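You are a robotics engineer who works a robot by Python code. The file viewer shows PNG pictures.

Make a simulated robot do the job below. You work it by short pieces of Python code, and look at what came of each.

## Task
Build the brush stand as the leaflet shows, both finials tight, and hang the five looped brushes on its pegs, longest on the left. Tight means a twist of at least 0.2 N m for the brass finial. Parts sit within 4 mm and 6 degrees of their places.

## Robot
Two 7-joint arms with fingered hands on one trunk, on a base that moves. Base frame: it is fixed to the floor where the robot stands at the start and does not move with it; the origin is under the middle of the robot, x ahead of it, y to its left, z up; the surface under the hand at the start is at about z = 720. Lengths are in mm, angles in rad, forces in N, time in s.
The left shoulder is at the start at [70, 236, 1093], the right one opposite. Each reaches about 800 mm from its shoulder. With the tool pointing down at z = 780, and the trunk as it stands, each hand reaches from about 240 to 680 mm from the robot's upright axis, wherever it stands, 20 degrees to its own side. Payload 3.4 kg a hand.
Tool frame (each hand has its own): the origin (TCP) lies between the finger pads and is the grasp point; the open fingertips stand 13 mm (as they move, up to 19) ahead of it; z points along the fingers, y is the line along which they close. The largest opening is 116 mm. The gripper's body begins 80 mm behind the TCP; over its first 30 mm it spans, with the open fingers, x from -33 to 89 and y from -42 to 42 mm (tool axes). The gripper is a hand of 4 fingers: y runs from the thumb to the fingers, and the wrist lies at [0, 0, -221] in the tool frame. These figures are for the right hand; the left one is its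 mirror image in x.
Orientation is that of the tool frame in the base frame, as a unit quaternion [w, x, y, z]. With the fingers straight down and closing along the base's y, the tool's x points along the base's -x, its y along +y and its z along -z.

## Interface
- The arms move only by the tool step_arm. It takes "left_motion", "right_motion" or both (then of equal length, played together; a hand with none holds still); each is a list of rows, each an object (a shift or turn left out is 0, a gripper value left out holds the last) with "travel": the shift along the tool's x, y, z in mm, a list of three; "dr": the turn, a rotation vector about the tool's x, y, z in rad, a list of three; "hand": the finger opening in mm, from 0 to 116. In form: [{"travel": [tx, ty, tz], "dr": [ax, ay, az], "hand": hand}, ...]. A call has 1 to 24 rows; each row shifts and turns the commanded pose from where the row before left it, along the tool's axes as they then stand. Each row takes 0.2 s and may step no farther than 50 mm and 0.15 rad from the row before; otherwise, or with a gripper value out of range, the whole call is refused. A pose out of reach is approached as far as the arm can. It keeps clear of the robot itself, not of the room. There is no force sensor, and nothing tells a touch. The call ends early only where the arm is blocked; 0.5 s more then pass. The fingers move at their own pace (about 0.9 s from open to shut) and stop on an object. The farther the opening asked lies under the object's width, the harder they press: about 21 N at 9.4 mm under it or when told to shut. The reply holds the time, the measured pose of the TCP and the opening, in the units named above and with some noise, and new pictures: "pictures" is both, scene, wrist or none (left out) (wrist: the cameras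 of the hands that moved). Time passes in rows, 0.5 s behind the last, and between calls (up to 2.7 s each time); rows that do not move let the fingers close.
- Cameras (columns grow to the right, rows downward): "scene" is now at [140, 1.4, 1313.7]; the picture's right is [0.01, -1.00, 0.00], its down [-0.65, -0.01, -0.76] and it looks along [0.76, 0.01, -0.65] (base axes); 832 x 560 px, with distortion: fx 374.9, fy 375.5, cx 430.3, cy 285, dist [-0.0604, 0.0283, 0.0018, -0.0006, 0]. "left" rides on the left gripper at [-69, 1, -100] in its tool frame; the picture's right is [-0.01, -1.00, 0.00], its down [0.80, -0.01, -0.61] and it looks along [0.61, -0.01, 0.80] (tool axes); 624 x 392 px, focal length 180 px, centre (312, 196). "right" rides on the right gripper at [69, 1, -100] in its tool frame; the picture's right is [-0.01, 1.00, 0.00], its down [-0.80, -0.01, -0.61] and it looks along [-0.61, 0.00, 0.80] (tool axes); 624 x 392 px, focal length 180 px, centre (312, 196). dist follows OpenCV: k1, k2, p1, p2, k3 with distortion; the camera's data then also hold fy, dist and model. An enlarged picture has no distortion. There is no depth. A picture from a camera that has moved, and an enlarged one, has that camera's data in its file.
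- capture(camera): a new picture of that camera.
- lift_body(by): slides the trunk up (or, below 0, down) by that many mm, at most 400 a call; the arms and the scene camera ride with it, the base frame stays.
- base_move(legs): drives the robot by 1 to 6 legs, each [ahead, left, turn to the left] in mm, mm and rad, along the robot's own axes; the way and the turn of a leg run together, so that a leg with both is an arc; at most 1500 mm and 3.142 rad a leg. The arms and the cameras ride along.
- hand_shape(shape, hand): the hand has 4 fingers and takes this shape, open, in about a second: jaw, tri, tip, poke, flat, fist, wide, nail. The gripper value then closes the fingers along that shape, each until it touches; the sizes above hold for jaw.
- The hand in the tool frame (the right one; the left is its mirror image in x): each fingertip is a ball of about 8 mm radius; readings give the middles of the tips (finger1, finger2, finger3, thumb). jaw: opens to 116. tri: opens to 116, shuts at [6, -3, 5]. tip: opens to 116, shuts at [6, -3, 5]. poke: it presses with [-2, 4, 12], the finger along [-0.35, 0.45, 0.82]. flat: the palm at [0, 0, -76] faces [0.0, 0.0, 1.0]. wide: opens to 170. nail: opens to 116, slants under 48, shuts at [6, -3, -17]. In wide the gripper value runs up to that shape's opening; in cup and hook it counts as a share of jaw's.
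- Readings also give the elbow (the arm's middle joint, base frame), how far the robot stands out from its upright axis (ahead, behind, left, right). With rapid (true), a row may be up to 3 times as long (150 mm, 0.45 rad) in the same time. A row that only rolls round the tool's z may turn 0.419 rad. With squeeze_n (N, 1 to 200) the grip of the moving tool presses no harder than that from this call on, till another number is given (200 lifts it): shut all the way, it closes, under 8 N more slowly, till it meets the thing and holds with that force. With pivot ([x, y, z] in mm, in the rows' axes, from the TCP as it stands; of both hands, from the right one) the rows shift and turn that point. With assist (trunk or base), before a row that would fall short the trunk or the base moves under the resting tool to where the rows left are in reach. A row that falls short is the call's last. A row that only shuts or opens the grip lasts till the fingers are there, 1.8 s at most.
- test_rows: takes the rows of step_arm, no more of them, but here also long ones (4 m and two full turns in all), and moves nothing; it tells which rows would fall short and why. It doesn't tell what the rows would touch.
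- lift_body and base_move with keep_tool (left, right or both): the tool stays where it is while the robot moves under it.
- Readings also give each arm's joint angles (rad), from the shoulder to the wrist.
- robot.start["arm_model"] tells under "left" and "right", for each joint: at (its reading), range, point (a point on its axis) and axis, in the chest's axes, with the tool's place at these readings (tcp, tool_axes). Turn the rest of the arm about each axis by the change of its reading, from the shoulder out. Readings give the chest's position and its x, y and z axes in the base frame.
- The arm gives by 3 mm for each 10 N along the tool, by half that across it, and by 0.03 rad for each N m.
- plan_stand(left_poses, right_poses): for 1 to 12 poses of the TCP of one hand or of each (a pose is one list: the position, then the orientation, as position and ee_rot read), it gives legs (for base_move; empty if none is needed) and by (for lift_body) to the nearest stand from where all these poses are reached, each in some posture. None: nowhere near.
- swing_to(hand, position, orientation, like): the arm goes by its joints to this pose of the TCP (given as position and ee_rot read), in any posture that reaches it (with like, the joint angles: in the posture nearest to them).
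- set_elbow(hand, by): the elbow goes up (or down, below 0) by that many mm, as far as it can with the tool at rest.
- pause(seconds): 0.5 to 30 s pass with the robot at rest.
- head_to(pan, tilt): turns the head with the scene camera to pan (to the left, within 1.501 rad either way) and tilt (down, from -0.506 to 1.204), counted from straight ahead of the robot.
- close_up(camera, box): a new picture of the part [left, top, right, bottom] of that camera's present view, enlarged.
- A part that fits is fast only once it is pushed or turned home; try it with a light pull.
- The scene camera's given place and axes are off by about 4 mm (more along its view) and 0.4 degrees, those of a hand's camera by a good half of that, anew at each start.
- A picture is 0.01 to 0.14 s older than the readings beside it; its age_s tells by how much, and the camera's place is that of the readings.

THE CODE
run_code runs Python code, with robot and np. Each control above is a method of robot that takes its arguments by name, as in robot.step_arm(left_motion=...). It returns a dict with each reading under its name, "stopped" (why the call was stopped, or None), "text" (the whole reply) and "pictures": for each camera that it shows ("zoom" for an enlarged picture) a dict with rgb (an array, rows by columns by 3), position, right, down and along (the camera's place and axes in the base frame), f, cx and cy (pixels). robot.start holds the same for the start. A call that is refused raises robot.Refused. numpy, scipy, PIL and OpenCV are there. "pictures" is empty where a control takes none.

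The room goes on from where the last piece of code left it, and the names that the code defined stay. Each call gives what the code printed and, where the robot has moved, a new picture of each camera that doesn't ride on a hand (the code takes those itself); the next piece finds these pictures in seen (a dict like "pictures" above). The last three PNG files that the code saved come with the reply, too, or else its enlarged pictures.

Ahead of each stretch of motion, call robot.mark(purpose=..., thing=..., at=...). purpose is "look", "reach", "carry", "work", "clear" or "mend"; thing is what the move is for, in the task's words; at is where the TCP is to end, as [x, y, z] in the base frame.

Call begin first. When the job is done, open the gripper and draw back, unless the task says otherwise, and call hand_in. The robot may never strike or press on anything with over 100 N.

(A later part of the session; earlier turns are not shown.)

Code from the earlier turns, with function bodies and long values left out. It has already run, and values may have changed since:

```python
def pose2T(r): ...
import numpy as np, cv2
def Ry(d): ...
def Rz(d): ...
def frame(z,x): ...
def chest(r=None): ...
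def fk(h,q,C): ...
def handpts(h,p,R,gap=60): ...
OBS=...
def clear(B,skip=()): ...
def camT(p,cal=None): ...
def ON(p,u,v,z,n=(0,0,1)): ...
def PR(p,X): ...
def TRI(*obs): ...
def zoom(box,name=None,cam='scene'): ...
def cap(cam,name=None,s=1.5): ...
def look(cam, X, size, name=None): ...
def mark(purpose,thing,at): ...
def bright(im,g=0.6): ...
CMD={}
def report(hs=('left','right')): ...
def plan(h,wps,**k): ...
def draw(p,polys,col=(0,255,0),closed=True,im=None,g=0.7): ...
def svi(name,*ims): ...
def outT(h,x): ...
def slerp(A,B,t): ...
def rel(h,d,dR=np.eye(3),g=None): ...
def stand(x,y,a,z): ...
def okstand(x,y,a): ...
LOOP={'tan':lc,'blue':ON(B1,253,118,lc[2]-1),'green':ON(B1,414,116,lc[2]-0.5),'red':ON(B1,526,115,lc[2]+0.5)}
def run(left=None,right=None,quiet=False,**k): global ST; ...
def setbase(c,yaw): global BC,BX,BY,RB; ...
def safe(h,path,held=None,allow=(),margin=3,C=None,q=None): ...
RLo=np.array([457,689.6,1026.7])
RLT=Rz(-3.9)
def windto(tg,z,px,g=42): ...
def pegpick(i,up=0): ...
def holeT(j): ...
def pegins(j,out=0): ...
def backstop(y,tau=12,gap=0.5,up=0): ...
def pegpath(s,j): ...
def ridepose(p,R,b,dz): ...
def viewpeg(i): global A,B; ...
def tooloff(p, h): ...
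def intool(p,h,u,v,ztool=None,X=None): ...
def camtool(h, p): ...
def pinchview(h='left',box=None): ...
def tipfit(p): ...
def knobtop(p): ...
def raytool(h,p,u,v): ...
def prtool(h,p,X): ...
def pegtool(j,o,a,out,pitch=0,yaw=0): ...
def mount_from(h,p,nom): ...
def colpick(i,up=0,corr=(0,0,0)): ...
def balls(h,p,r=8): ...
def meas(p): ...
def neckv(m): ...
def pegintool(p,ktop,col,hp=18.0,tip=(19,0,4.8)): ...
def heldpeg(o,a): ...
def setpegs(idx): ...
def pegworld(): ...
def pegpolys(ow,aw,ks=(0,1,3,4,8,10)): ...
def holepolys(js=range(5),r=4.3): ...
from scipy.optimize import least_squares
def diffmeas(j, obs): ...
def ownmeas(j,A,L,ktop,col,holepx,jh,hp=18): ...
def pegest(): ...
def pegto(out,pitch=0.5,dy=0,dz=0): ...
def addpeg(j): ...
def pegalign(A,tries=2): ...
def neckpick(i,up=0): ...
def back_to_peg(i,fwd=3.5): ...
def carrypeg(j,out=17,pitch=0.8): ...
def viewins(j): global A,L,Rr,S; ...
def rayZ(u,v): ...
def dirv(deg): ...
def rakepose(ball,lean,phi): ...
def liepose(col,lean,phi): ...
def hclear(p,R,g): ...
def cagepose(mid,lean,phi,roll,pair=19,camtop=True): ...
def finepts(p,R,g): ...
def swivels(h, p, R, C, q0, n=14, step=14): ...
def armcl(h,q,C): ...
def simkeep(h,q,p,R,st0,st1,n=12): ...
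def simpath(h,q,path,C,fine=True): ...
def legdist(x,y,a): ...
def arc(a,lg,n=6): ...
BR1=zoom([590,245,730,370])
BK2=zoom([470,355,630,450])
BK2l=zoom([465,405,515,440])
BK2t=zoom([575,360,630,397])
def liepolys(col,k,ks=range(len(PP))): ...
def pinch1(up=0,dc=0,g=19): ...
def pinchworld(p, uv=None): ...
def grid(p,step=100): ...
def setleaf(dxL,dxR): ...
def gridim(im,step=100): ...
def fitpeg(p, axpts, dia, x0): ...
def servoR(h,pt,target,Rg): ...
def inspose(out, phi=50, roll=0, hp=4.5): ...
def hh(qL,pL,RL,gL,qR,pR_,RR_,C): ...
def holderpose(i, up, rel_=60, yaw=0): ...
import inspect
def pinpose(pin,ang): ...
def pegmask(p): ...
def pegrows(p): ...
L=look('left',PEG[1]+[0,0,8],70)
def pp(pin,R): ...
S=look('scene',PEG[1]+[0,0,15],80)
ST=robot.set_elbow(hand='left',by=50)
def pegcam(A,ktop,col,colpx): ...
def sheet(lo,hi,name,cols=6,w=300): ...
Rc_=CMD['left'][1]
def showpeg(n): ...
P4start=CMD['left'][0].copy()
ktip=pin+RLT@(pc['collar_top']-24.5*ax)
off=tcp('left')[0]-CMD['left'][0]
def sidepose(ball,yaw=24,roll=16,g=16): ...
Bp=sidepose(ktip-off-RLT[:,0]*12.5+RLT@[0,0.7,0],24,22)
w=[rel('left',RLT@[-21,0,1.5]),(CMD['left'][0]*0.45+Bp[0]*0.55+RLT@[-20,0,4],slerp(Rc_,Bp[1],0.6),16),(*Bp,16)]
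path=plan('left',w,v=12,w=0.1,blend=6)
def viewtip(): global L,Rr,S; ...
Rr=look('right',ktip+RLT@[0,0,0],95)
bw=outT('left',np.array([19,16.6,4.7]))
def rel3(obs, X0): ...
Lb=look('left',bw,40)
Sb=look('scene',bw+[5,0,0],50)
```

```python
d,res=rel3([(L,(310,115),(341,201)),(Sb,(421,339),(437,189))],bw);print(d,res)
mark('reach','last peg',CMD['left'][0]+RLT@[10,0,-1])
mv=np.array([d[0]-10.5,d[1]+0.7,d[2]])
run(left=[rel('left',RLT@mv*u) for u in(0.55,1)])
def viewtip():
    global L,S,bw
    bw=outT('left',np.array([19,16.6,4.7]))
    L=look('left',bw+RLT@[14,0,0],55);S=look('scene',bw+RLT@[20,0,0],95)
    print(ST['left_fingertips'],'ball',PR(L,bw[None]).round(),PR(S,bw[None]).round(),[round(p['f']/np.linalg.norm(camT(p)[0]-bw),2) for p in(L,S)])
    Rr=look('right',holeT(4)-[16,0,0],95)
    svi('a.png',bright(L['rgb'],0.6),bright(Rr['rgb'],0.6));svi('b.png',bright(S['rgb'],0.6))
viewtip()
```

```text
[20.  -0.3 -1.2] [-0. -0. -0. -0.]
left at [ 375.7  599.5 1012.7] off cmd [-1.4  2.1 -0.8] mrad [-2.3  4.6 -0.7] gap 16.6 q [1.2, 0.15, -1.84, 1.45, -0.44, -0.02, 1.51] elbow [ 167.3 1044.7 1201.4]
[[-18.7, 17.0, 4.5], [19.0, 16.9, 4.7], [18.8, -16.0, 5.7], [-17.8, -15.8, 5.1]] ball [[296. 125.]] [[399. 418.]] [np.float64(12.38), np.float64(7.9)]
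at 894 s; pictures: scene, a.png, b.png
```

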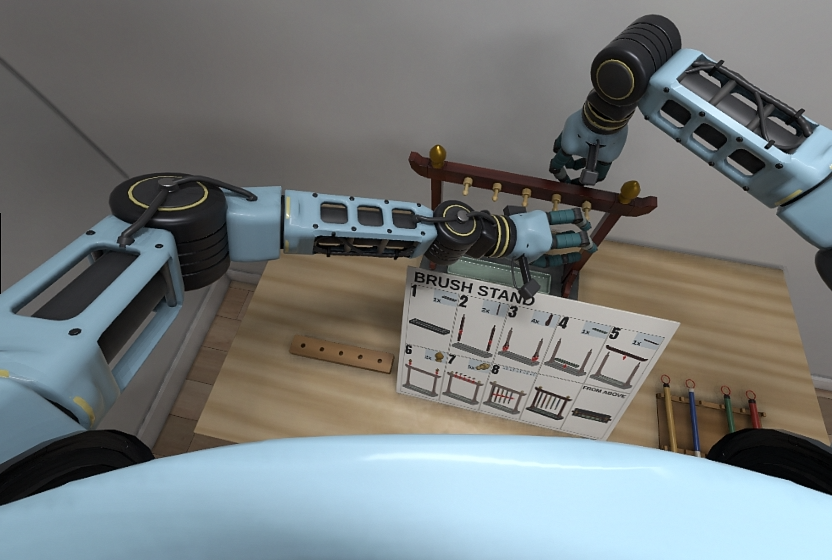

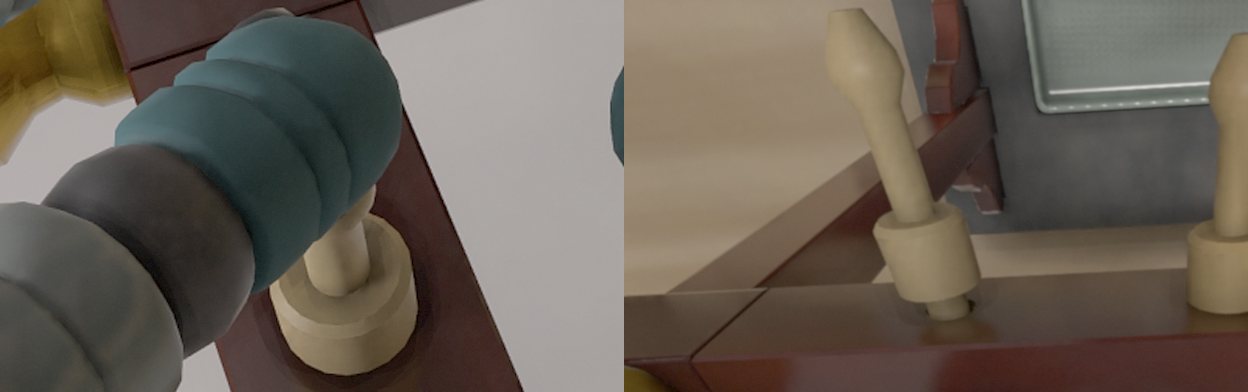

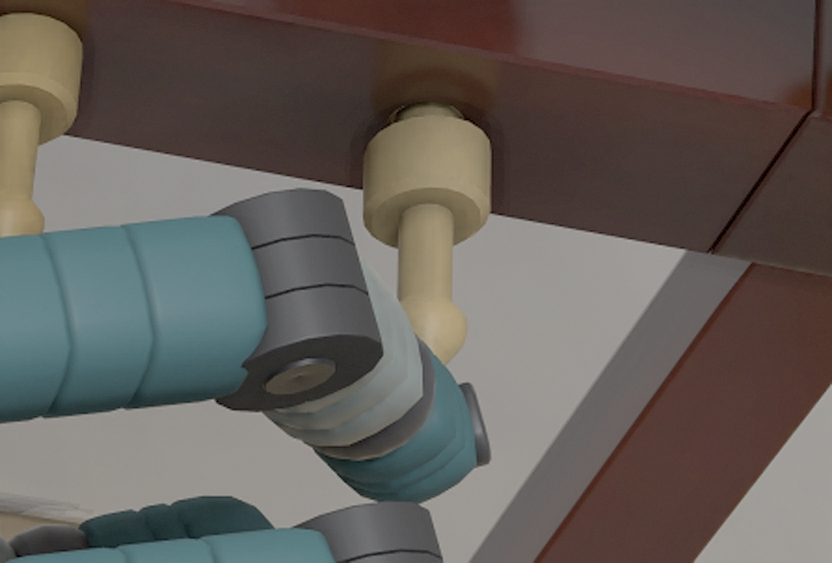

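```python
print(rel3([(L,(302,114),(326,165)),(S,(405,428),(425,362))],bw))
print(rel3([(L,(302,114),(341,272)),(S,(405,428),(427,216))],bw))
print(PR(L,np.array([bw+RLT@[x,0,0] for x in(0,8,10,33.5)])).round(),PR(L,np.array([bw+RLT@[10,1,0],bw+RLT@[10,0,1]])).round())
```

```text
(array([11.4, -1.3, -1.2]), array([-0.2, -0.8, -0.5, -0.4]))
(array([32. ,  0.5, -0.3]), array([-0.2, -0.6, -0.4, -0.3]))
[[296. 125.]
 [306. 168.]
 [308. 177.]
 [330. 278.]] [[312. 187.]
 [297. 181.]]
at 894 s; pictures: none, as the robot has not moved
```

```python
T0_=CMD['left'][0].copy();Rs_=CMD['left'][1]
mark('work','last peg',T0_+RLT@[11,1.6,-0.2])
run(left=[(T0_+RLT@np.array(d_),Rs_,16) for d_ in([3,-0.5,-0.6],[6,-0.3,-0.6],[8.5,0.6,-0.4],[11,1.6,-0.2])])
viewtip();report(['right'])
```

```text
left at [ 383.8  599.  1011.4] off cmd [-4.4  0.7 -1.9] mrad [-2.4  3.5 -5.5] gap 16.7 q [1.19, 0.14, -1.82, 1.4, -0.45, 0.03, 1.5] elbow [ 171.1 1044.  1200.1]
[[-18.7, 17.0, 4.5], [19.0, 16.1, 4.1], [18.8, -16.0, 5.7], [-17.8, -15.8, 5.1]] ball [[296. 124.]] [[401. 415.]] [np.float64(12.15), np.float64(7.75)]
right at [ 492.   618.6 1038.4] off cmd [ 0.5  1.5 -1.1] mrad [-0.4 -1.1  0.9] gap 0.2 q [1.16, 0.79, -1.18, 1.62, 1.1, -1.56, -0.54] elbow [ 246.4  387.7 1231.4]
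at 896 s; pictures: scene, a.png, b.png
```

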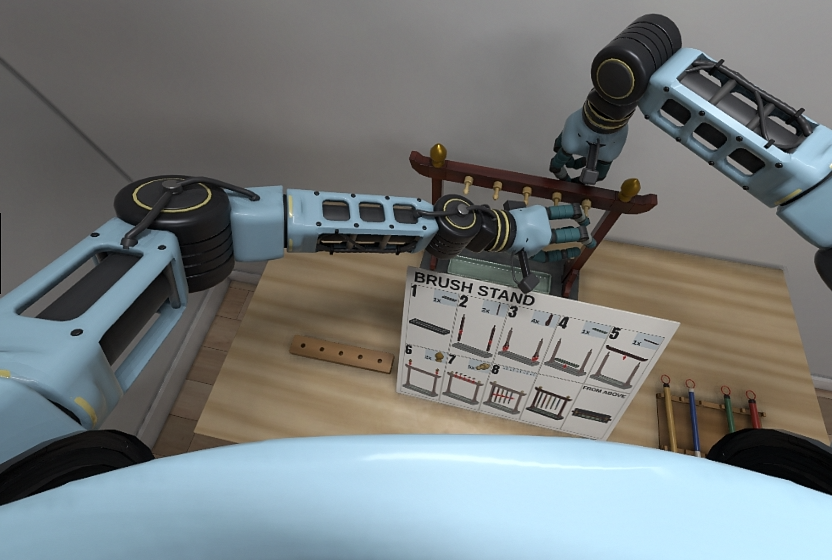

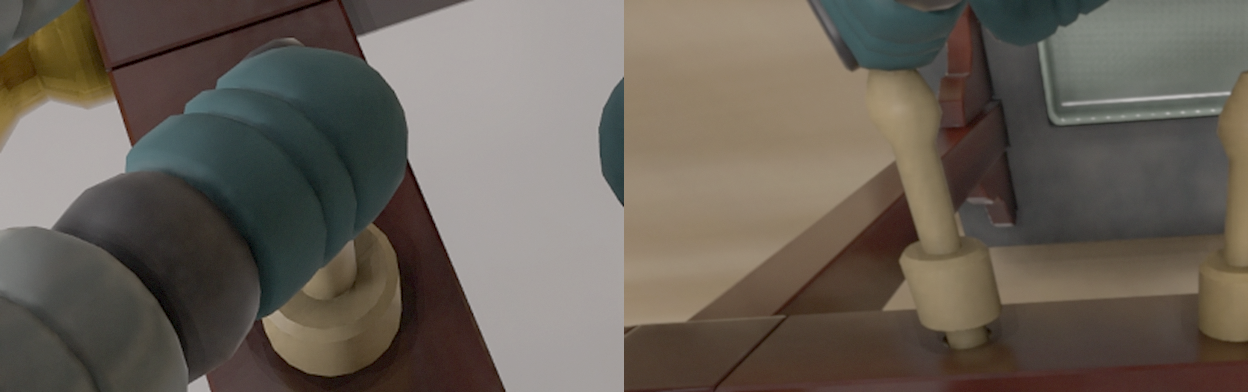

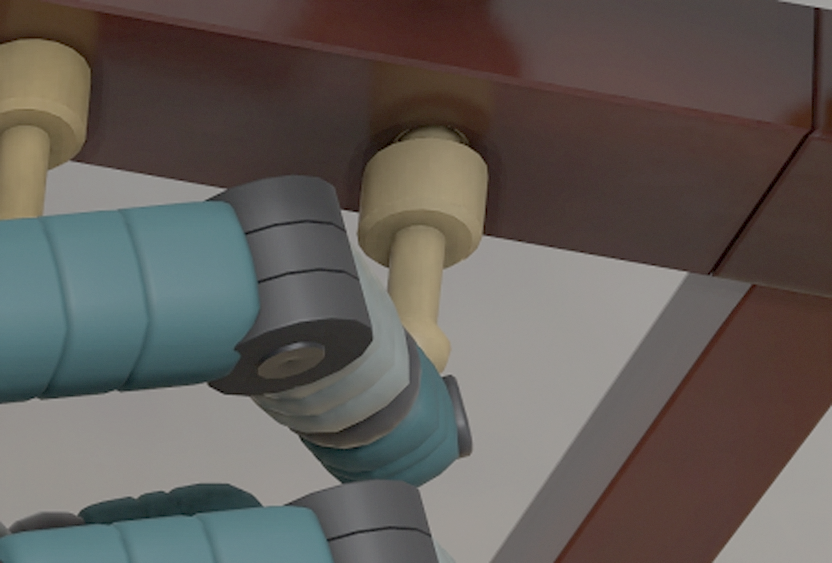

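```python
mark('work','last peg',T0_+RLT@[16,1.8,0.9])
run(left=[(T0_+RLT@np.array(d_),Rs_,16) for d_ in([12.7,1.7,0.3],[14.4,1.8,0.7],[16,1.8,0.9])])
viewtip();report(['right'])
```

```text
left at [ 390.2  598.  1011.4] off cmd [-3.  -0.1 -3. ] mrad [-0.5  1.4 -5.9] gap 16.7 q [1.19, 0.13, -1.81, 1.38, -0.44, 0.04, 1.5] elbow [ 168.1 1041.6 1202.2]
[[-18.7, 17.0, 4.5], [18.7, 15.7, 5.1], [18.8, -16.0, 5.7], [-17.8, -15.8, 5.1]] ball [[300. 127.]] [[397. 421.]] [np.float64(12.29), np.float64(7.76)]
right at [ 492.2  618.4 1038.6] off cmd [ 0.7  1.4 -0.9] mrad [-0.4 -1.1  0.9] gap 0.2 q [1.16, 0.79, -1.18, 1.62, 1.1, -1.56, -0.54] elbow [ 248.1  386.4 1235.7]
at 898 s; pictures: scene, a.png, b.png
```

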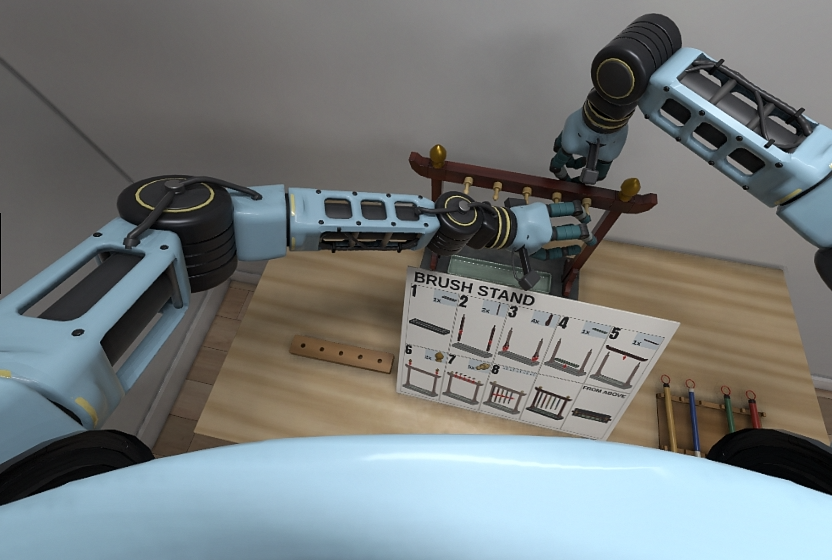

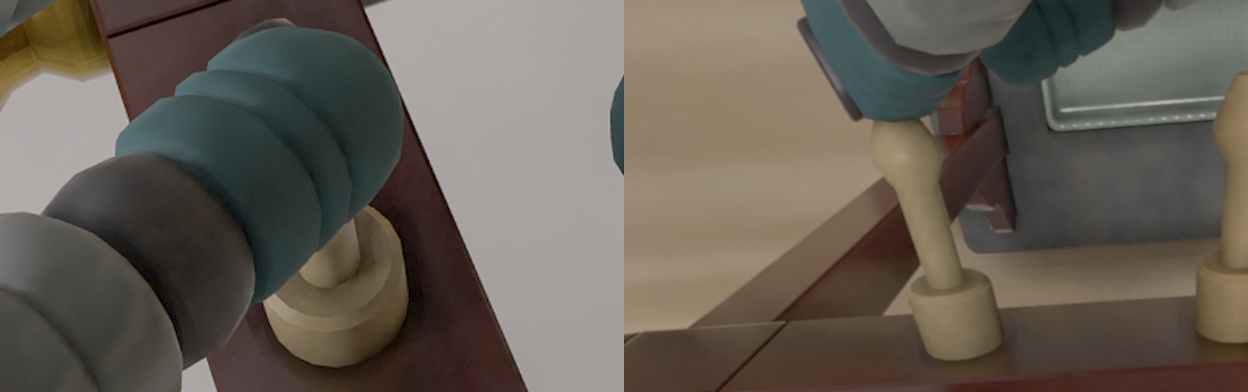

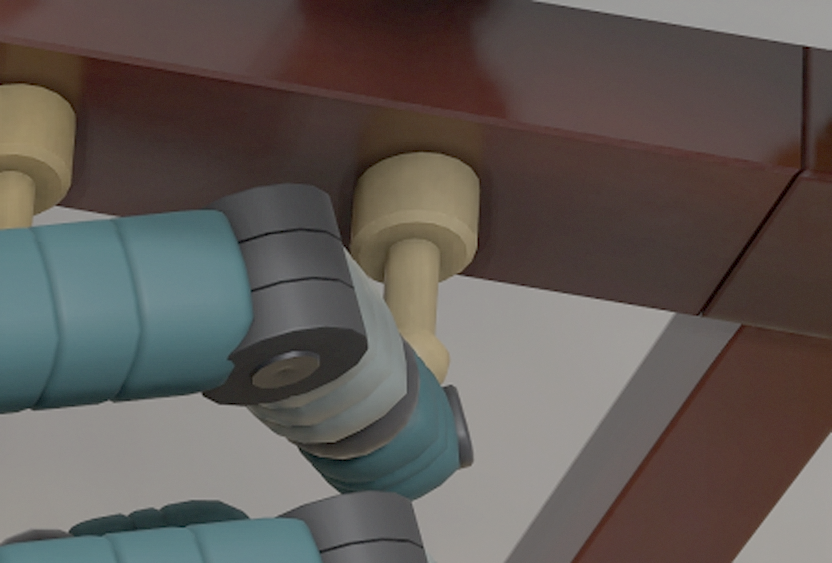

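```python
run(left=[(T0_+RLT@np.array(d_),Rs_,16) for d_ in([17.5,1.8,1.0],[18.5,1.8,1.0],[18.5,1.8,1.0])])
Rr1=look('right',holeT(4)-[5,-24,0],95)
mark('clear','last peg',T0_+RLT@[2,1.8,1])
run(left=[(T0_+RLT@np.array(d_),Rs_,16) for d_ in([13,1.8,1.0],[7,1.8,1.0],[2,1.8,1.0])])
Rr2=look('right',holeT(3)-[5,0,0],150)
svi('a.png',bright(Rr1['rgb'],0.6),bright(Rr2['rgb'],0.6))
Sa=look('scene',holeT(1)-[5,0,0],140);Sb=look('scene',holeT(3)-[5,0,0],140)
svi('b.png',bright(Sa['rgb'],0.6),bright(Sb['rgb'],0.6))
```

```text
left at [ 389.8  597.5 1012.8] off cmd [-5.9 -0.4 -1.7] mrad [-0.4 -0.2 -8.1] gap 16.7 q [1.19, 0.12, -1.81, 1.36, -0.44, 0.05, 1.5] elbow [ 168.7 1037.6 1199.5]
left at [ 378.3  598.7 1013.1] off cmd [-0.9 -0.3 -1.4] mrad [-3.5  1.9 -2.6] gap 16.9 q [1.2, 0.15, -1.84, 1.44, -0.43, -0.0, 1.5] elbow [ 168.9 1044.9 1201.7]
at 901 s; pictures: scene, a.png, b.png
```

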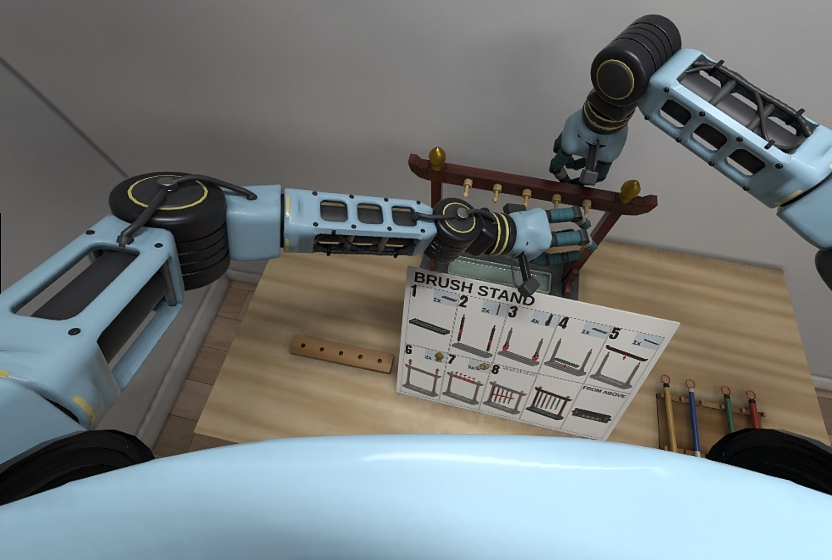

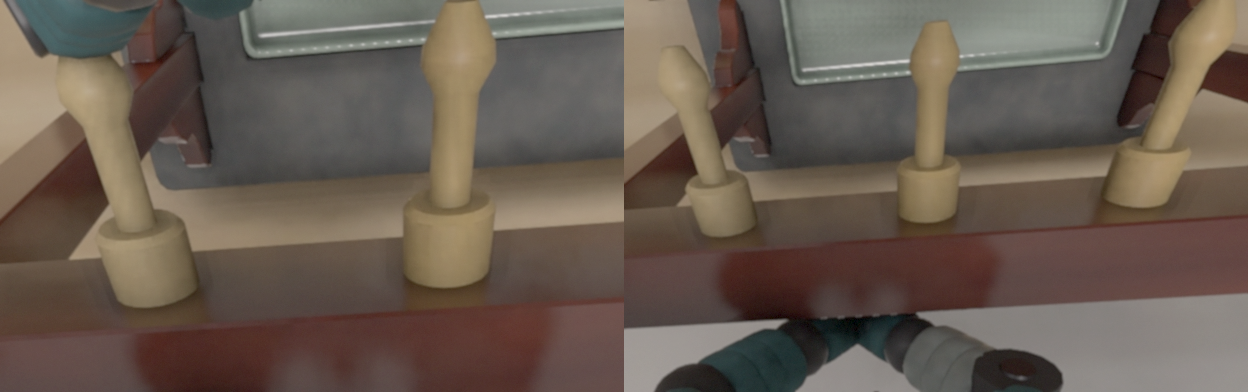

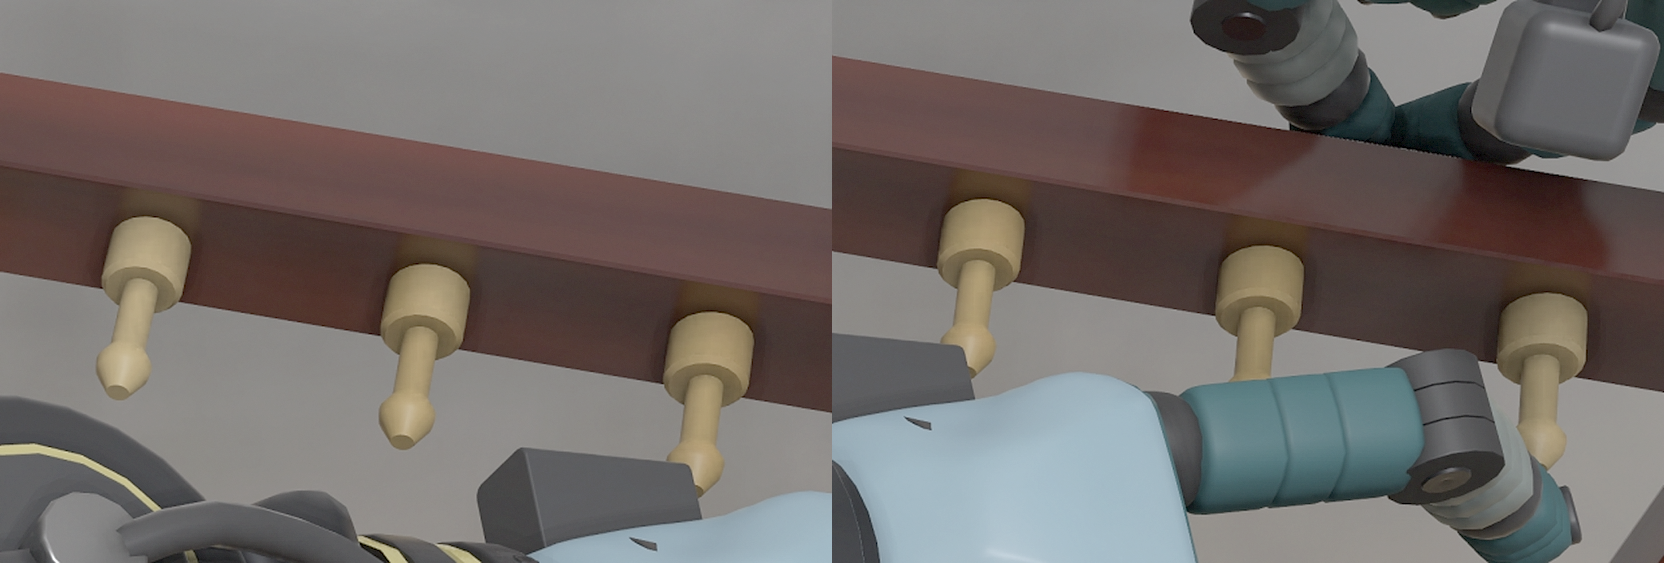

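```python
svi('a.png',bright(BK2['rgb'],0.7),bright(BK2l['rgb'],0.7));svi('b.png',bright(BR1['rgb'],0.7),bright(BK2t['rgb'],0.7))
print(LOOP);print({k:OBS[k] for k in('brushes','leaf','strutL','strutR','plate','trayin','base')})
am=robot.start['arm_model']['left'];print([j['range'] for j in am['joints']] if 'joints' in am else am.keys())
```

```text
{'tan': array([272.5, 320.8, 737.3]), 'blue': array([273.2, 270.1, 736.3]), 'green': array([273.7, 199. , 736.8]), 'red': array([273.6, 150.2, 737.8])}
{'brushes': ([165, 235, 733], array([[1., 0., 0.],
       [0., 1., 0.],
       [0., 0., 1.]]), [118, 108, 13]), 'leaf': (array([213.5, 644. , 853. ]), array([[ 0.9,  0. ,  0.5],
       [-0. ,  1. , -0. ],
       [-0.5,  0. ,  0.9]]), [3, 211, 154]), 'strutL': (array([220.2, 768.9, 805.5]), array([[ 1. ,  0. , -0.3],
       [-0. ,  1. ,  0. ],
       [ 0.3,  0. ,  1. ]]), [75, 2, 112]), 'strutR': (array([212.5, 519. , 805.5]), array([[ 1. ,  0. , -0.3],
       [-0. ,  1. ,  0. ],
       [ 0.3,  0. ,  1. ]]), [75, 2, 112]), 'plate': (array([231.5, 643.4, 720. ]), array([[ 1.,  0.,  0.],
       [-0.,  1.,  0.],
       [ 0.,  0.,  1.]]), [97, 211, 1.5]), 'trayin': (array([432., 691., 754.]), array([[ 1. ,  0.1,  0. ],
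       [-0.1,  1. , -0. ],
       [-0. ,  0. ,  1. ]]), [25, 115, 9]), 'base': (array([457. , 689.6, 734.5]), array([[ 1. ,  0.1,  0. ],
       [-0.1,  1. , -0. ],
       [-0. ,  0. ,  1. ]]), [58, 180, 15])}
dict_keys(['at', 'range', 'point', 'axis', 'slides', 'tcp', 'tool_axes'])
at 901 s; pictures: a.png, b.png
```

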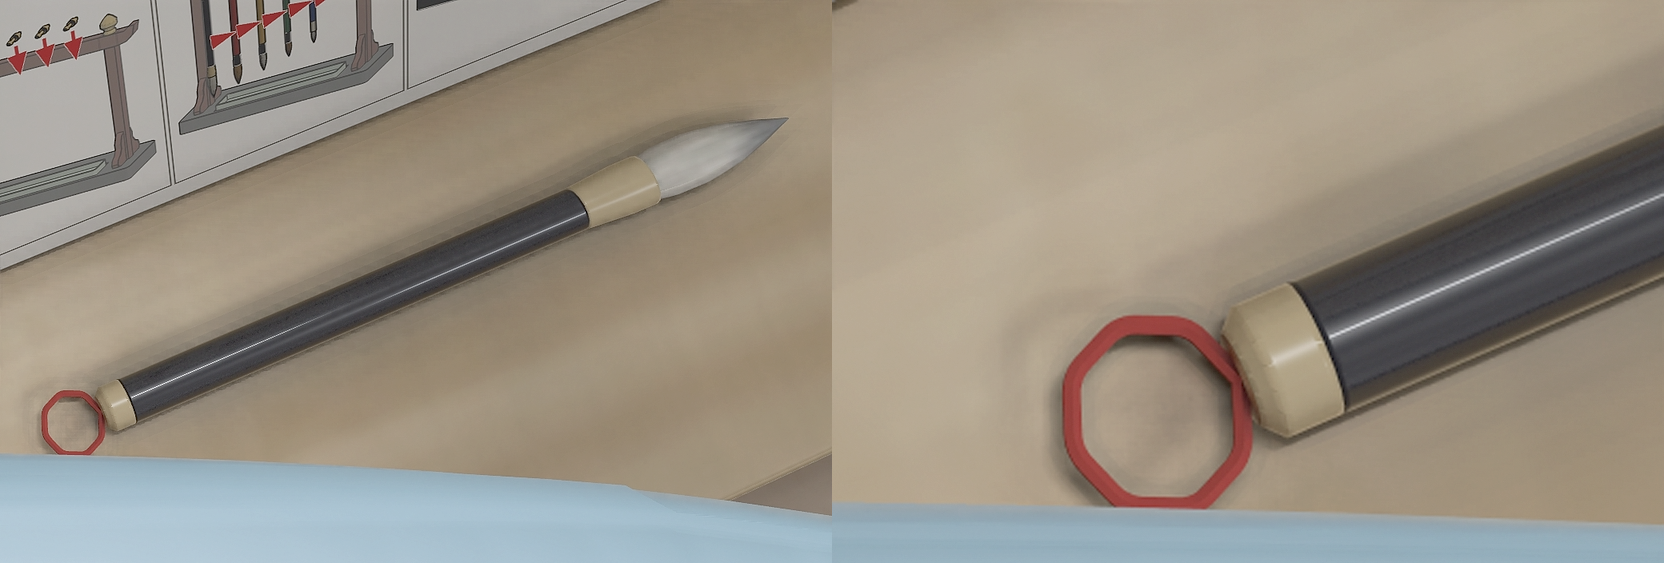

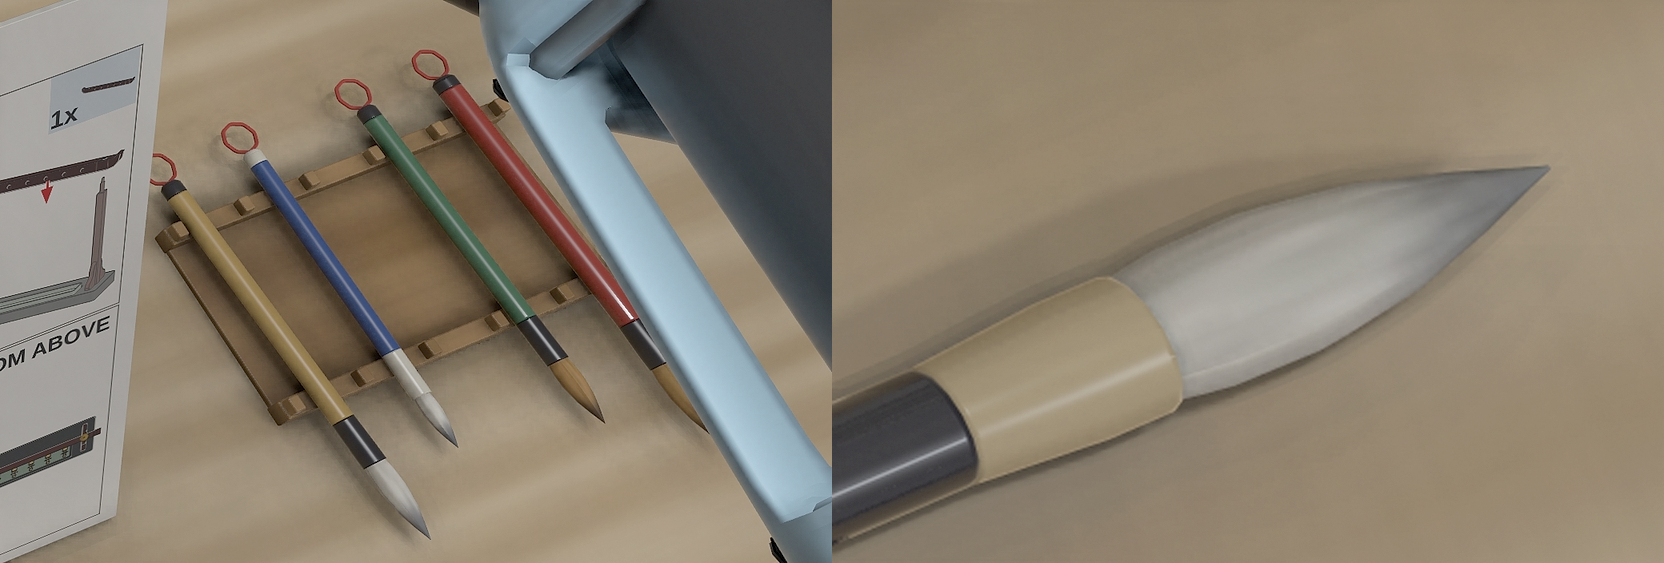

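```python
print(robot.start['arm_model']['left']['range'],robot.start['arm_model']['right']['range'])
zb=719.5+7.4
ring=ON(BK2l,1157-832,411,zb);cap0=ON(BK2l,1240-832,376,zb);cap1=ON(BK2l,1322-832,346,zb);tipb=ON(BK2t,1550-832,166,719.5+9);fer=ON(BK2t,950-832,425,zb+0.7)
print(ring,cap0,cap1,fer,tipb,np.linalg.norm(tipb-ring))
e=lambda p,a,b,z:np.linalg.norm(ON(p,*a,z)-ON(p,*b,z))
print('ring outer',e(BK2l,(1063-832,405),(1252-832,405),zb),'inner',e(BK2l,(1082-832,405),(1233-832,405),zb),'handle',e(BK2l,(1299-832,283),(1348-832,410),zb),'ferrule',e(BK2t,(1112-832,277),(1182-832,402),zb+1))
S=cap('scene');print(PR(S,np.array([ring,tipb])))
Z=zoom([380,370,660,480],cam='scene')
```

```text
[[-1.15192, 2.96706], [-0.40143, 2.56563], [-2.56563, 2.56563], [0.03491, 2.51327], [-2.86234, 2.86234], [-2.00713, 2.00713], [-3.00197, 3.00197]] [[-1.15192, 2.96706], [-0.40143, 2.56563], [-2.56563, 2.56563], [0.03491, 2.51327], [-2.86234, 2.86234], [-2.00713, 2.00713], [-3.00197, 3.00197]]
[ 75.3 741.5 726.9] [ 75.3 732.6 726.9] [ 74.9 723.9 726.9] [ 75.3 571.9 727.6] [ 75.7 497.2 728.5] 244.32672432670142
ring outer 18.495407327425294 inner 14.776753992531004 handle 12.358858246812492 ferrule 14.061721827126489
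[[446.7 439.4]
 [574.5 465.6]]
at 904 s; pictures: 2048_zoom.png
```

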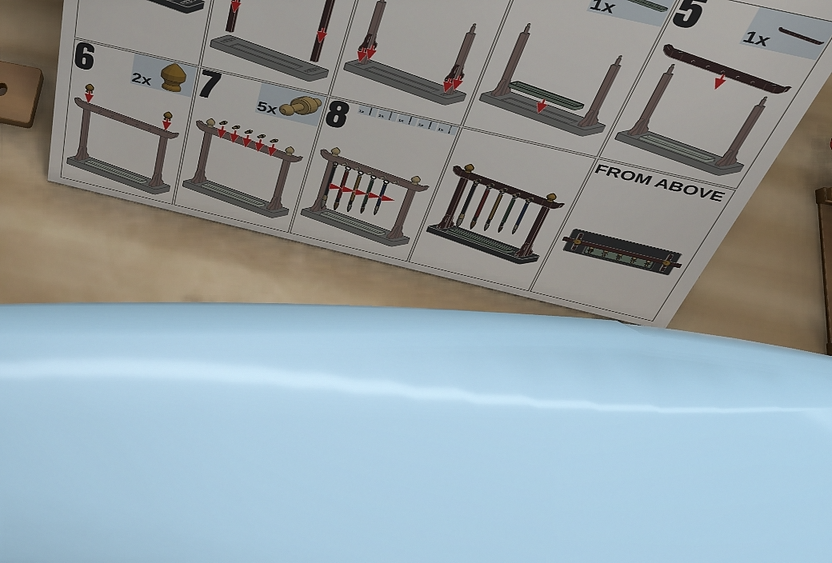

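```python
def btool(h,ring,Rb,L=45,d=20):
    s,c=np.sin(np.radians(L)),np.cos(np.radians(L));z=Rb@[c,0,-s];u=Rb@[s,0,c]
    return np.array(ring,float)-d*Rb[:,2]-19*u-4.7*z,frame(z,u if h=='left' else -u)
RBrest=Ry(90);RBblack=Rz(90)@Ry(90);print(RBrest,RBblack)
RINGK=np.array([75.3,741.5,726.0])
JB={'black':0,'red':1,'tan':2,'green':3,'blue':4}
def hangring(j,out): return holeT(j)-RLT[:,0]*out
QR=np.array(robot.start['arm_model']['left']['range'])
def jm(q): return float(np.minimum(q-QR[:,0],QR[:,1]-q).min())
def bestq(h,p,R,C,seeds):
    best=None
    for s in seeds:
        for q in swivels(h,p,R,C,s,n=8):
            c=armcl(h,q,C)[0];sc=min(jm(q),0.45)+min(c,40)/200+min(abs(q[5]),0.4)*0.5-max(q[1]-1.3,0)
            if best is None or sc>best[0]: best=(sc,q,c)
    return best
SR=[[0.5,0.5,-0.8,1.3,0.7,-1.5,0],[0.8,0.3,-1.0,1.5,0,0.3,0]]
import time
t0=time.time();out=[]
for x,y,a_ in[(-100,640,0),(-100,560,0),(-70,640,0),(-70,560,0),(-100,600,-10),(-80,600,10),(-70,500,0)]:
  for z in(1150,1230,1310):
    C=stand(x,y,a_,z);row=[]
    for h,p in[('right',btool('right',LOOP['red'],RBrest)),('right',btool('right',LOOP['tan'],RBrest)),('right',btool('right',hangring(1,18),RLT)),('right',btool('right',hangring(4,42),RLT)),('left',btool('left',RINGK,RBblack,60)),('left',btool('left',hangring(0,18),RLT,55))]:
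        b=bestq(h,*p,C,SR);row.append(None if b is None else round(b[0],2))
    print(x,y,a_,z,okstand(x,y,a_),row)
print(time.time()-t0)
```

```text
[[ 0.  0.  1.]
 [ 0.  1.  0.]
 [-1.  0.  0.]] [[ 0. -1.  0.]
 [ 0.  0.  1.]
 [-1.  0.  0.]]
-100 640 0 1150 True [0.71, 0.79, 0.75, 0.78, 0.72, 0.8]
-100 640 0 1230 True [None, 0.85, 0.74, 0.82, 0.85, 0.81]
-100 640 0 1310 True [None, None, 0.73, 0.85, 0.85, 0.85]
-100 560 0 1150 True [0.76, 0.84, 0.43, 0.85, np.float64(0.74), 0.76]
-100 560 0 1230 True [0.81, 0.85, 0.42, 0.85, 0.85, 0.77]
-100 560 0 1310 True [None, None, None, 0.85, 0.85, 0.85]
-70 640 0 1150 True [0.76, 0.82, 0.75, 0.69, 0.68, 0.68]
-70 640 0 1230 True [0.81, 0.85, 0.75, 0.73, 0.85, 0.69]
-70 640 0 1310 True [None, 0.85, 0.74, 0.85, 0.85, 0.79]
-70 560 0 1150 True [0.77, 0.85, 0.44, 0.85, 0.67, 0.64]
-70 560 0 1230 True [0.85, 0.85, 0.44, 0.85, 0.85, 0.65]
-70 560 0 1310 True [None, 0.85, 0.42, 0.85, 0.85, 0.75]
-100 600 -10 1150 True [0.64, 0.74, None, 0.85, 0.61, 0.61]
-100 600 -10 1230 True [None, 0.75, None, 0.85, 0.85, 0.62]
-100 600 -10 1310 True [None, None, None, 0.85, 0.85, 0.71]
-80 600 10 1150 True [0.79, 0.85, 0.79, 0.68, 0.78, 0.85]
-80 600 10 1230 True [0.85, 0.85, 0.8, 0.71, 0.85, 0.85]
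-80 600 10 1310 True [None, 0.85, 0.8, 0.83, 0.85, 0.85]
-70 500 0 1150 True [0.8, 0.85, None, 0.74, 0.66, 0.67]
-70 500 0 1230 True [0.85, 0.85, None, 0.73, 0.85, 0.68]
-70 500 0 1310 True [0.7, 0.85, None, 0.75, 0.85, 0.77]
8.04358696937561
at 904 s; pictures: none, as the robot has not moved
```

```python
STB=[-88,600,11.4,1235]
C=stand(*STB);print(okstand(*STB[:3]))
QB={}
for n in('red','green','blue','tan'):
    for k,p in(('pick',btool('right',LOOP[n],RBrest)),('pre',btool('right',hangring(JB[n],42),RLT)),('hang',btool('right',hangring(JB[n],18)-[0,0,4.4],RLT))):
        b=bestq('right',*p,C,SR);QB[n,k]=b[1]
        print(n,k,p[0],round(b[0],2),np.round(b[1],2).tolist(),b[2],fk('right',b[1],C)[2][3],{k:round(v) for k,v in clear(handpts('right',*p,20)).items() if v<25})
for k,p in(('pick',btool('left',RINGK,RBblack,60)),('pre',btool('left',hangring(0,42),RLT,55)),('hang',btool('left',hangring(0,18)-[0,0,4.4],RLT,55))):
    b=bestq('left',*p,C,SR);QB['black',k]=b[1]
    print(k,p[0],round(b[0],2),np.round(b[1],2).tolist(),b[2],fk('left',b[1],C)[2][3],{k:round(v) for k,v in clear(handpts('left',*p,20)).items() if v<25})
print(handpts('right',np.zeros(3),np.eye(3),20)[28:].round().tolist())
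```

```text
True
red pick [243.5 150.2 754.5] 0.85 [0.84, 1.04, -1.69, 0.87, 1.78, -1.56, -1.61] 151 [ 185.4  188.7 1124.2] {'table': 9, 'brushes': -17}
red pre [392.2 742.1 996.6] 0.8 [1.59, -0.0, -1.84, 1.64, 0.84, -1.61, 0.43] 128 [ 286.6  463.  1233. ] {'pegin0': 17, 'pegin1': 13, 'pegin2': 17}
red hang [416.1 740.5 992.2] 0.81 [1.59, 0.01, -1.86, 1.58, 0.84, -1.55, 0.38] 115 [ 287.6  459.6 1233.6] {'leaf': 13, 'railon': 12, 'pegin0': 2, 'pegin1': 14, 'pegin2': 2}
green pick [243.6 199.  753.5] 0.85 [0.86, 1.04, -1.67, 1.04, 1.76, -1.55, -1.44] 149 [ 186.1  187.7 1127. ] {'table': 8, 'brushes': -18}
green pre [385.6 646.4 996.6] 0.81 [1.69, 0.31, -1.94, 2.03, 0.82, -1.6, 0.53] 130 [ 298.1  378.7 1256.9] {'pegin2': 17, 'pegin3': 13, 'pegin4': 14}
green hang [409.6 644.7 992.2] 0.85 [1.72, 0.31, -1.98, 1.97, 0.83, -1.51, 0.5] 117 [ 297.3  376.9 1264.8] {'leaf': 15, 'railon': 12, 'pegin2': 2, 'pegin3': 14, 'pegin4': -1}
blue pick [243.1 270.1 753. ] 0.85 [0.87, 1.0, -1.67, 1.2, 1.76, -1.53, -1.24] 145 [ 194.4  197.3 1123. ] {'table': 8, 'brushes': -18}
blue pre [382.4 598.5 996.6] 0.72 [1.6, 0.51, -1.89, 2.19, 0.7, -1.65, 0.46] 130 [ 292.6  323.1 1234.9] {'pegin3': 17, 'pegin4': 12}
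blue hang [406.3 596.8 992.2] 0.78 [1.54, 0.55, -1.84, 2.13, 0.66, -1.62, 0.37] 117 [ 290.1  314.  1220.9] {'leaf': 15, 'postR': 24, 'railon': 12, 'pegin3': 2, 'pegin4': 14}
tan pick [242.4 320.8 754. ] 0.85 [0.89, 0.94, -1.67, 1.26, 1.76, -1.53, -1.11] 108 [ 203.7  210.3 1117.1] {'table': 9, 'brushes': -17}
tan pre [388.9 694.2 996.6] 0.82 [1.67, 0.14, -1.91, 1.85, 0.87, -1.58, 0.51] 129 [ 294.9  424.2 1254.6] {'pegin1': 17, 'pegin2': 13, 'pegin3': 17}
tan hang [412.8 692.6 992.2] 0.85 [1.66, 0.16, -1.92, 1.79, 0.85, -1.53, 0.46] 116 [ 295.9  418.8 1251.1] {'leaf': 14, 'railon': 12, 'pegin1': 2, 'pegin2': 14, 'pegin3': 2}
pick [ 75.3 716.1 744.8] 0.85 [-0.44, 0.64, -0.43, 1.77, 1.56, -1.08, -0.3] 80 [-171.6  980.1 1018.9] {'leaf': 19, 'table': -3, 'strutL': 23, 'plate': 21}
pre [393.9 790.1 999.7] 0.84 [1.9, 0.68, -2.1, 2.07, 1.0, -0.95, -0.2] 147 [ 116.8 1037.4 1296.4] {'pegin0': 13, 'pegin1': 15}
hang [417.9 788.5 995.3] 0.85 [0.87, 0.6, -0.99, 1.97, 0.63, -1.47, -0.77] 131 [  93.9 1014.  1093.3] {'postL': 24, 'railon': 12, 'pegin0': 14, 'pegin1': 0}
[[-12.0, -20.0, -98.0, 22.0], [-12.0, -20.0, -112.0, 22.0], [-12.0, 20.0, -98.0, 22.0], [-12.0, 20.0, -112.0, 22.0], [12.0, -20.0, -98.0, 22.0], [12.0, -20.0, -112.0, 22.0], [12.0, 20.0, -98.0, 22.0], [12.0, 20.0, -112.0, 22.0], [79.0, -3.0, -113.0, 17.0], [79.0, 3.0, -113.0, 17.0], [-41.0, 0.0, -103.0, 12.0], [-41.0, 0.0, -120.0, 12.0], [0.0, 0.0, -135.0, 36.0], [0.0, 0.0, -158.0, 36.0], [0.0, 0.0, -180.0, 36.0]]
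at 904 s; pictures: none, as the robot has not moved
```

```python
Z1=look('scene',np.array([255,295,735.]),130);Z2=look('scene',np.array([255,175,735.]),130)
svi('a.png',bright(Z1['rgb'],0.7),bright(Z2['rgb'],0.7))
```

```text
at 907 s; pictures: a.png
```

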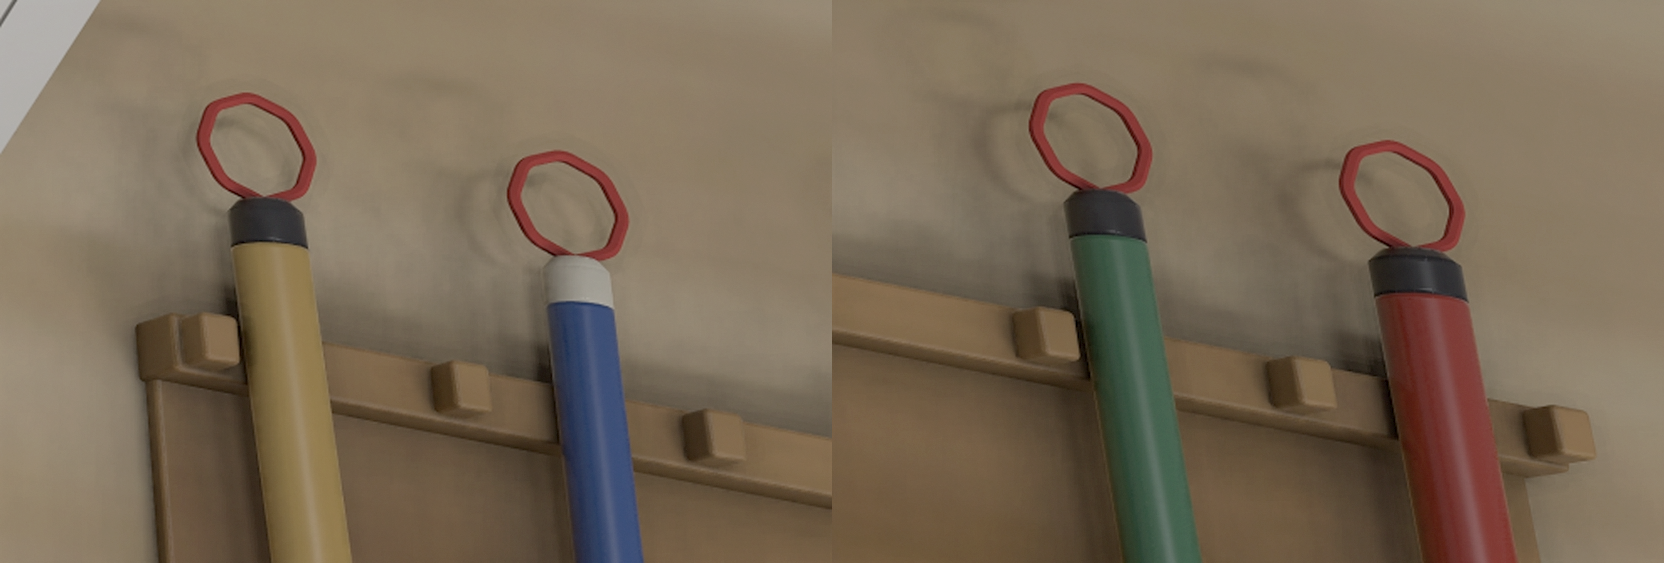

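```python
for n,p,c in(('tan',Z1,(257,147)),('blue',Z1,(568,206)),('green',Z2,(1091-832,139)),('red',Z2,(1402-832,196))):
    print(n,ON(p,*c,LOOP[n][2]),LOOP[n])
for zb in(731,):
    print('bar back edge',ON(Z1,380,354,zb),ON(Z1,520,378,zb),ON(Z2,1240-832,352,zb),'front',ON(Z1,380,408,zb),ON(Z2,1240-832,407,zb))
for p,uv in((Z1,(217,338)),(Z1,(470,386)),(Z1,(724,435)),(Z2,(1055-832,334)),(Z2,(1314-832,382)),(Z2,(1572-832,431))): print('block',ON(p,*uv,736))
for n,p,a_,b_ in(('tan',Z1,(232,250),(310,252)),('blue',Z1,(548,310),(614,312)),('green',Z2,(1070-832,243),(1148-832,246)),('red',Z2,(1377-832,302),(1470-832,305))):
    z=LOOP[n][2];A_,B_=ON(p,*a_,z),ON(p,*b_,z);c=camT(p)[0];v=(A_+B_)/2-c;k=abs(v[2])/np.hypot(v[1],v[2])
    print(n,(A_+B_)/2,'dia',round(abs(A_[1]-B_[1])*k,1))
for n,p,a_ in(('tan',Z1,(305,555)),('blue',Z1,(610,555)),('green',Z2,(1160-832,555)),('red',Z2,(1466-832,555))):
    q_=ON(p,*a_,LOOP[n][2]);print(n,q_)
```

```text
tan [272.6 320.7 737.3] [272.5 320.8 737.3]
blue [273.  269.8 736.3] [273.2 270.1 736.3]
green [273.4 198.8 736.8] [273.7 199.  736.8]
red [273.6 150.2 737.8] [273.6 150.2 737.8]
bar back edge [243.2 299.8 731. ] [243.8 277.3 731. ] [243.9 175.7 731. ] front [234.2 300.5 731. ] [234.7 177.1 731. ]
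block [239.1 329.  736. ]
block [239.4 288.7 736. ]
block [239.5 248.6 736. ]
block [239.4 208.9 736. ]
block [239.9 168.3 736. ]
block [240.1 128.4 736. ]
tan [255.2 319.8 737.3] dia 11.0
blue [255.5 269.6 736.3] dia 9.0
green [256.  198.5 736.8] dia 10.2
red [256.  149.9 737.8] dia 11.7
tan [206.1 318.3 737.3]
blue [216.1 269.2 736.3]
green [206.5 197.9 736.8]
red [216.1 150.4 737.8]
at 907 s; pictures: none, as the robot has not moved
```

```python
OBS['pegin4']=(holeT(4)-RLT[:,0]*16,RLT,[16.5,5,5])
Pp=P4start+RLT@[6.5,-0.9,-1.3]
pL=plan('left',[(Pp+RLT@[-30,4,-6],slerp(Rs_,Rc_,0.6),17),(Pp+RLT@[-22,0,0],Rc_,17),(Pp,Rc_,17)],v=9,w=0.09,blend=5)
safe('left',pL,allow=('hand-pegin4',),margin=3)
print([round(clear(finepts(*x))['pegin4'],1) for x in pL])
st0=[*pose2T(ST)[:2],np.degrees(pose2T(ST)[2]),chest()[0][2]];dST=np.array(STB)-st0;dB=np.array([dST[0],dST[1],dST[3]]);print(dB)
Gr=btool('right',LOOP['red'],RBrest,45,17.5);pre=Gr[0]+[8,0,55]
pr0,Rr0=CMD['right']
pR=plan('right',[(pr0+[9,0,25],Rr0,0),(pr0+[8,-10,85],Rr0,0),(np.array([455,470,1125.]),slerp(Rr0,Gr[1],0.2),10),(np.array([340,335,1010.]),slerp(Rr0,Gr[1],0.7),22),(pre-dB,Gr[1],22)],v=36,w=0.1,blend=30)
safe('right',pR,allow=('hand-railon',),margin=5)
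print([round(clear(handpts('right',*x))['railon'],1) for x in pR[:8]],len(pL),len(pR))
```

```text
left 11 rows; ik err 0.1 q [0.57, 0.01, -1.34, 1.38, -0.98, -0.35, 1.59] q2max 0.17 elbow [  80.   985.1 1081.8] {'hand-leaf': (9, 7), 'hand-railon': (11, 10), 'hand-finR': (31, 10), 'hand-pegin2': (31, 0), 'hand-pegin3': (25, 0), 'hand-pegin4': (-1, 10), 'arm-leaf': (25, 10)}
[2.3, 3.5, 5.4, 7.6, 9.3, 8.7, 6.2, 1.7, -0.9, -0.9, -0.9]
[  10.7 -138.   -73.1]
right 18 rows; ik err 0.0 q [0.73, 1.2, -1.34, 1.12, 1.62, -1.72, -1.5] q2max 1.34 elbow [ 153.9  294.1 1219.3] {'hand-railon': (12, 0), 'hand-finR': (23, 0), 'hand-pegin3': (34, 0), 'hand-pegin4': (34, 0)}
[11.7, 40.4, 66.1, 68.3, 68.9, 69.6, 64.5, 56.2] 11 18
at 907 s; pictures: none, as the robot has not moved
```

```python
mark('reach','last peg and red brush',Pp)
run(left=pL,right=pR)
A=pinchview();S=look('scene',holeT(4)-[12,0,0],70);svi('a.png',bright(A['rgb'],0.6),bright(S['rgb'],0.6))
```

```text
left at [ 403.8  583.7 1031. ] off cmd [-1.3  1.3 -0.8] mrad [ 0.2  3.3 -8.3] gap 16.6 q [0.62, 0.03, -1.4, 1.39, -0.99, -0.39, 1.67] elbow [  86.7  991.6 1088.2]
right at [241.1 289.6 880.1] off cmd [-2.2  1.4 -2.5] mrad [ 2.8 -0.2 -2.6] gap 22.7 q [0.71, 1.21, -1.34, 1.13, 1.62, -1.71, -1.49] elbow [ 152.9  296.4 1222.7]
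at 911 s; pictures: scene, a.png
```

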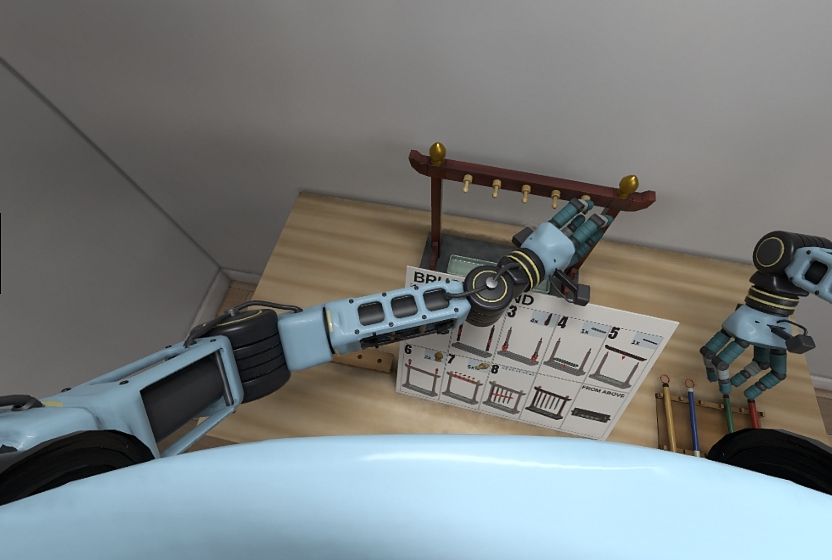

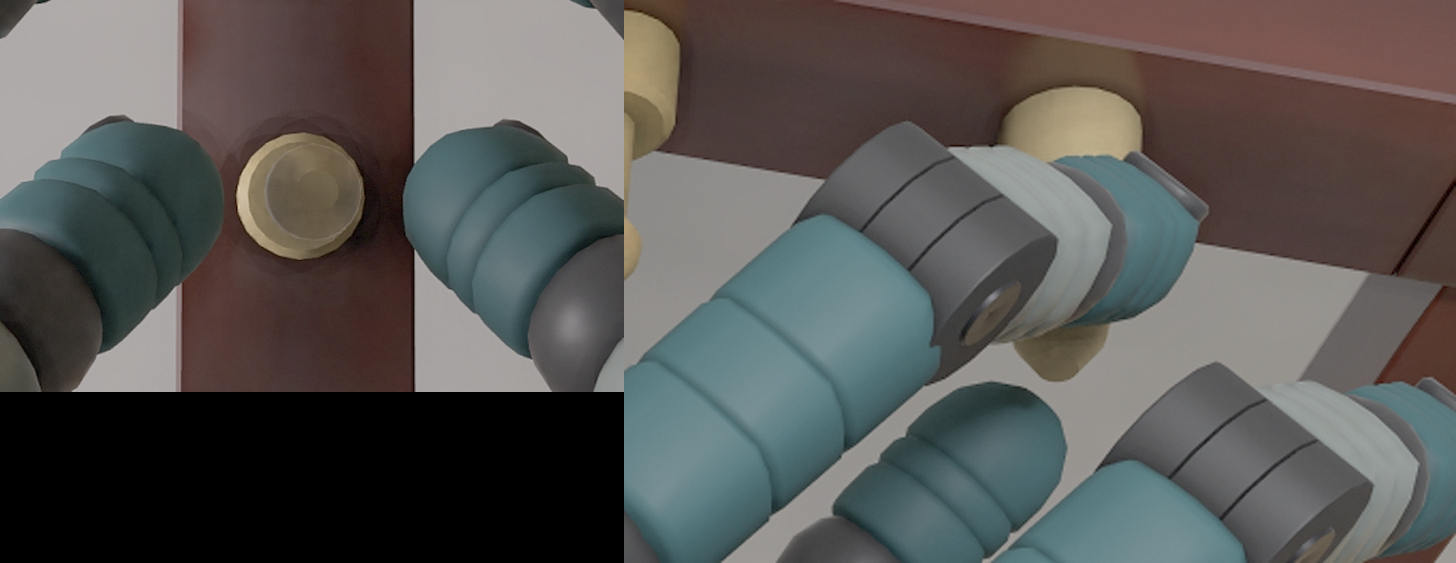

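```python
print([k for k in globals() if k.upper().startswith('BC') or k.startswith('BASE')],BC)
Za=look('scene',np.array([470,850,750.]),190);Zb=look('scene',np.array([480,520,750.]),190)
Zc=look('scene',RLo+RLT@[0,150,20],120);Zd=look('scene',RLo+RLT@[0,-150,20],120)
def ov(p,pts):
    im=bright(p['rgb'],0.6).copy()
    for u,v in PR(p,np.array(pts)): cv2.circle(im,(int(round(u)),int(round(v))),4,(0,255,0),1)
    return im
cor=[BC+RLT@[sx*58,sy*180,0] for sx in(-1,1) for sy in(-1,1)]+[np.array([605.6,y,719.5]) for y in range(400,1000,50)]
rl=[RLo+RLT@[sx*9.5,y,sz*14] for sx,sz in((-1,-1),(-1,1),(1,1)) for y in(-170,-150,-130,130,150,170)]+[holeT(j)-RLT[:,0]*33.5 for j in range(5)]
svi('a.png',ov(Za,cor),ov(Zb,cor));svi('b.png',ov(Zc,rl),ov(Zd,rl))
```

```text
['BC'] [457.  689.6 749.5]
at 911 s; pictures: a.png, b.png
```

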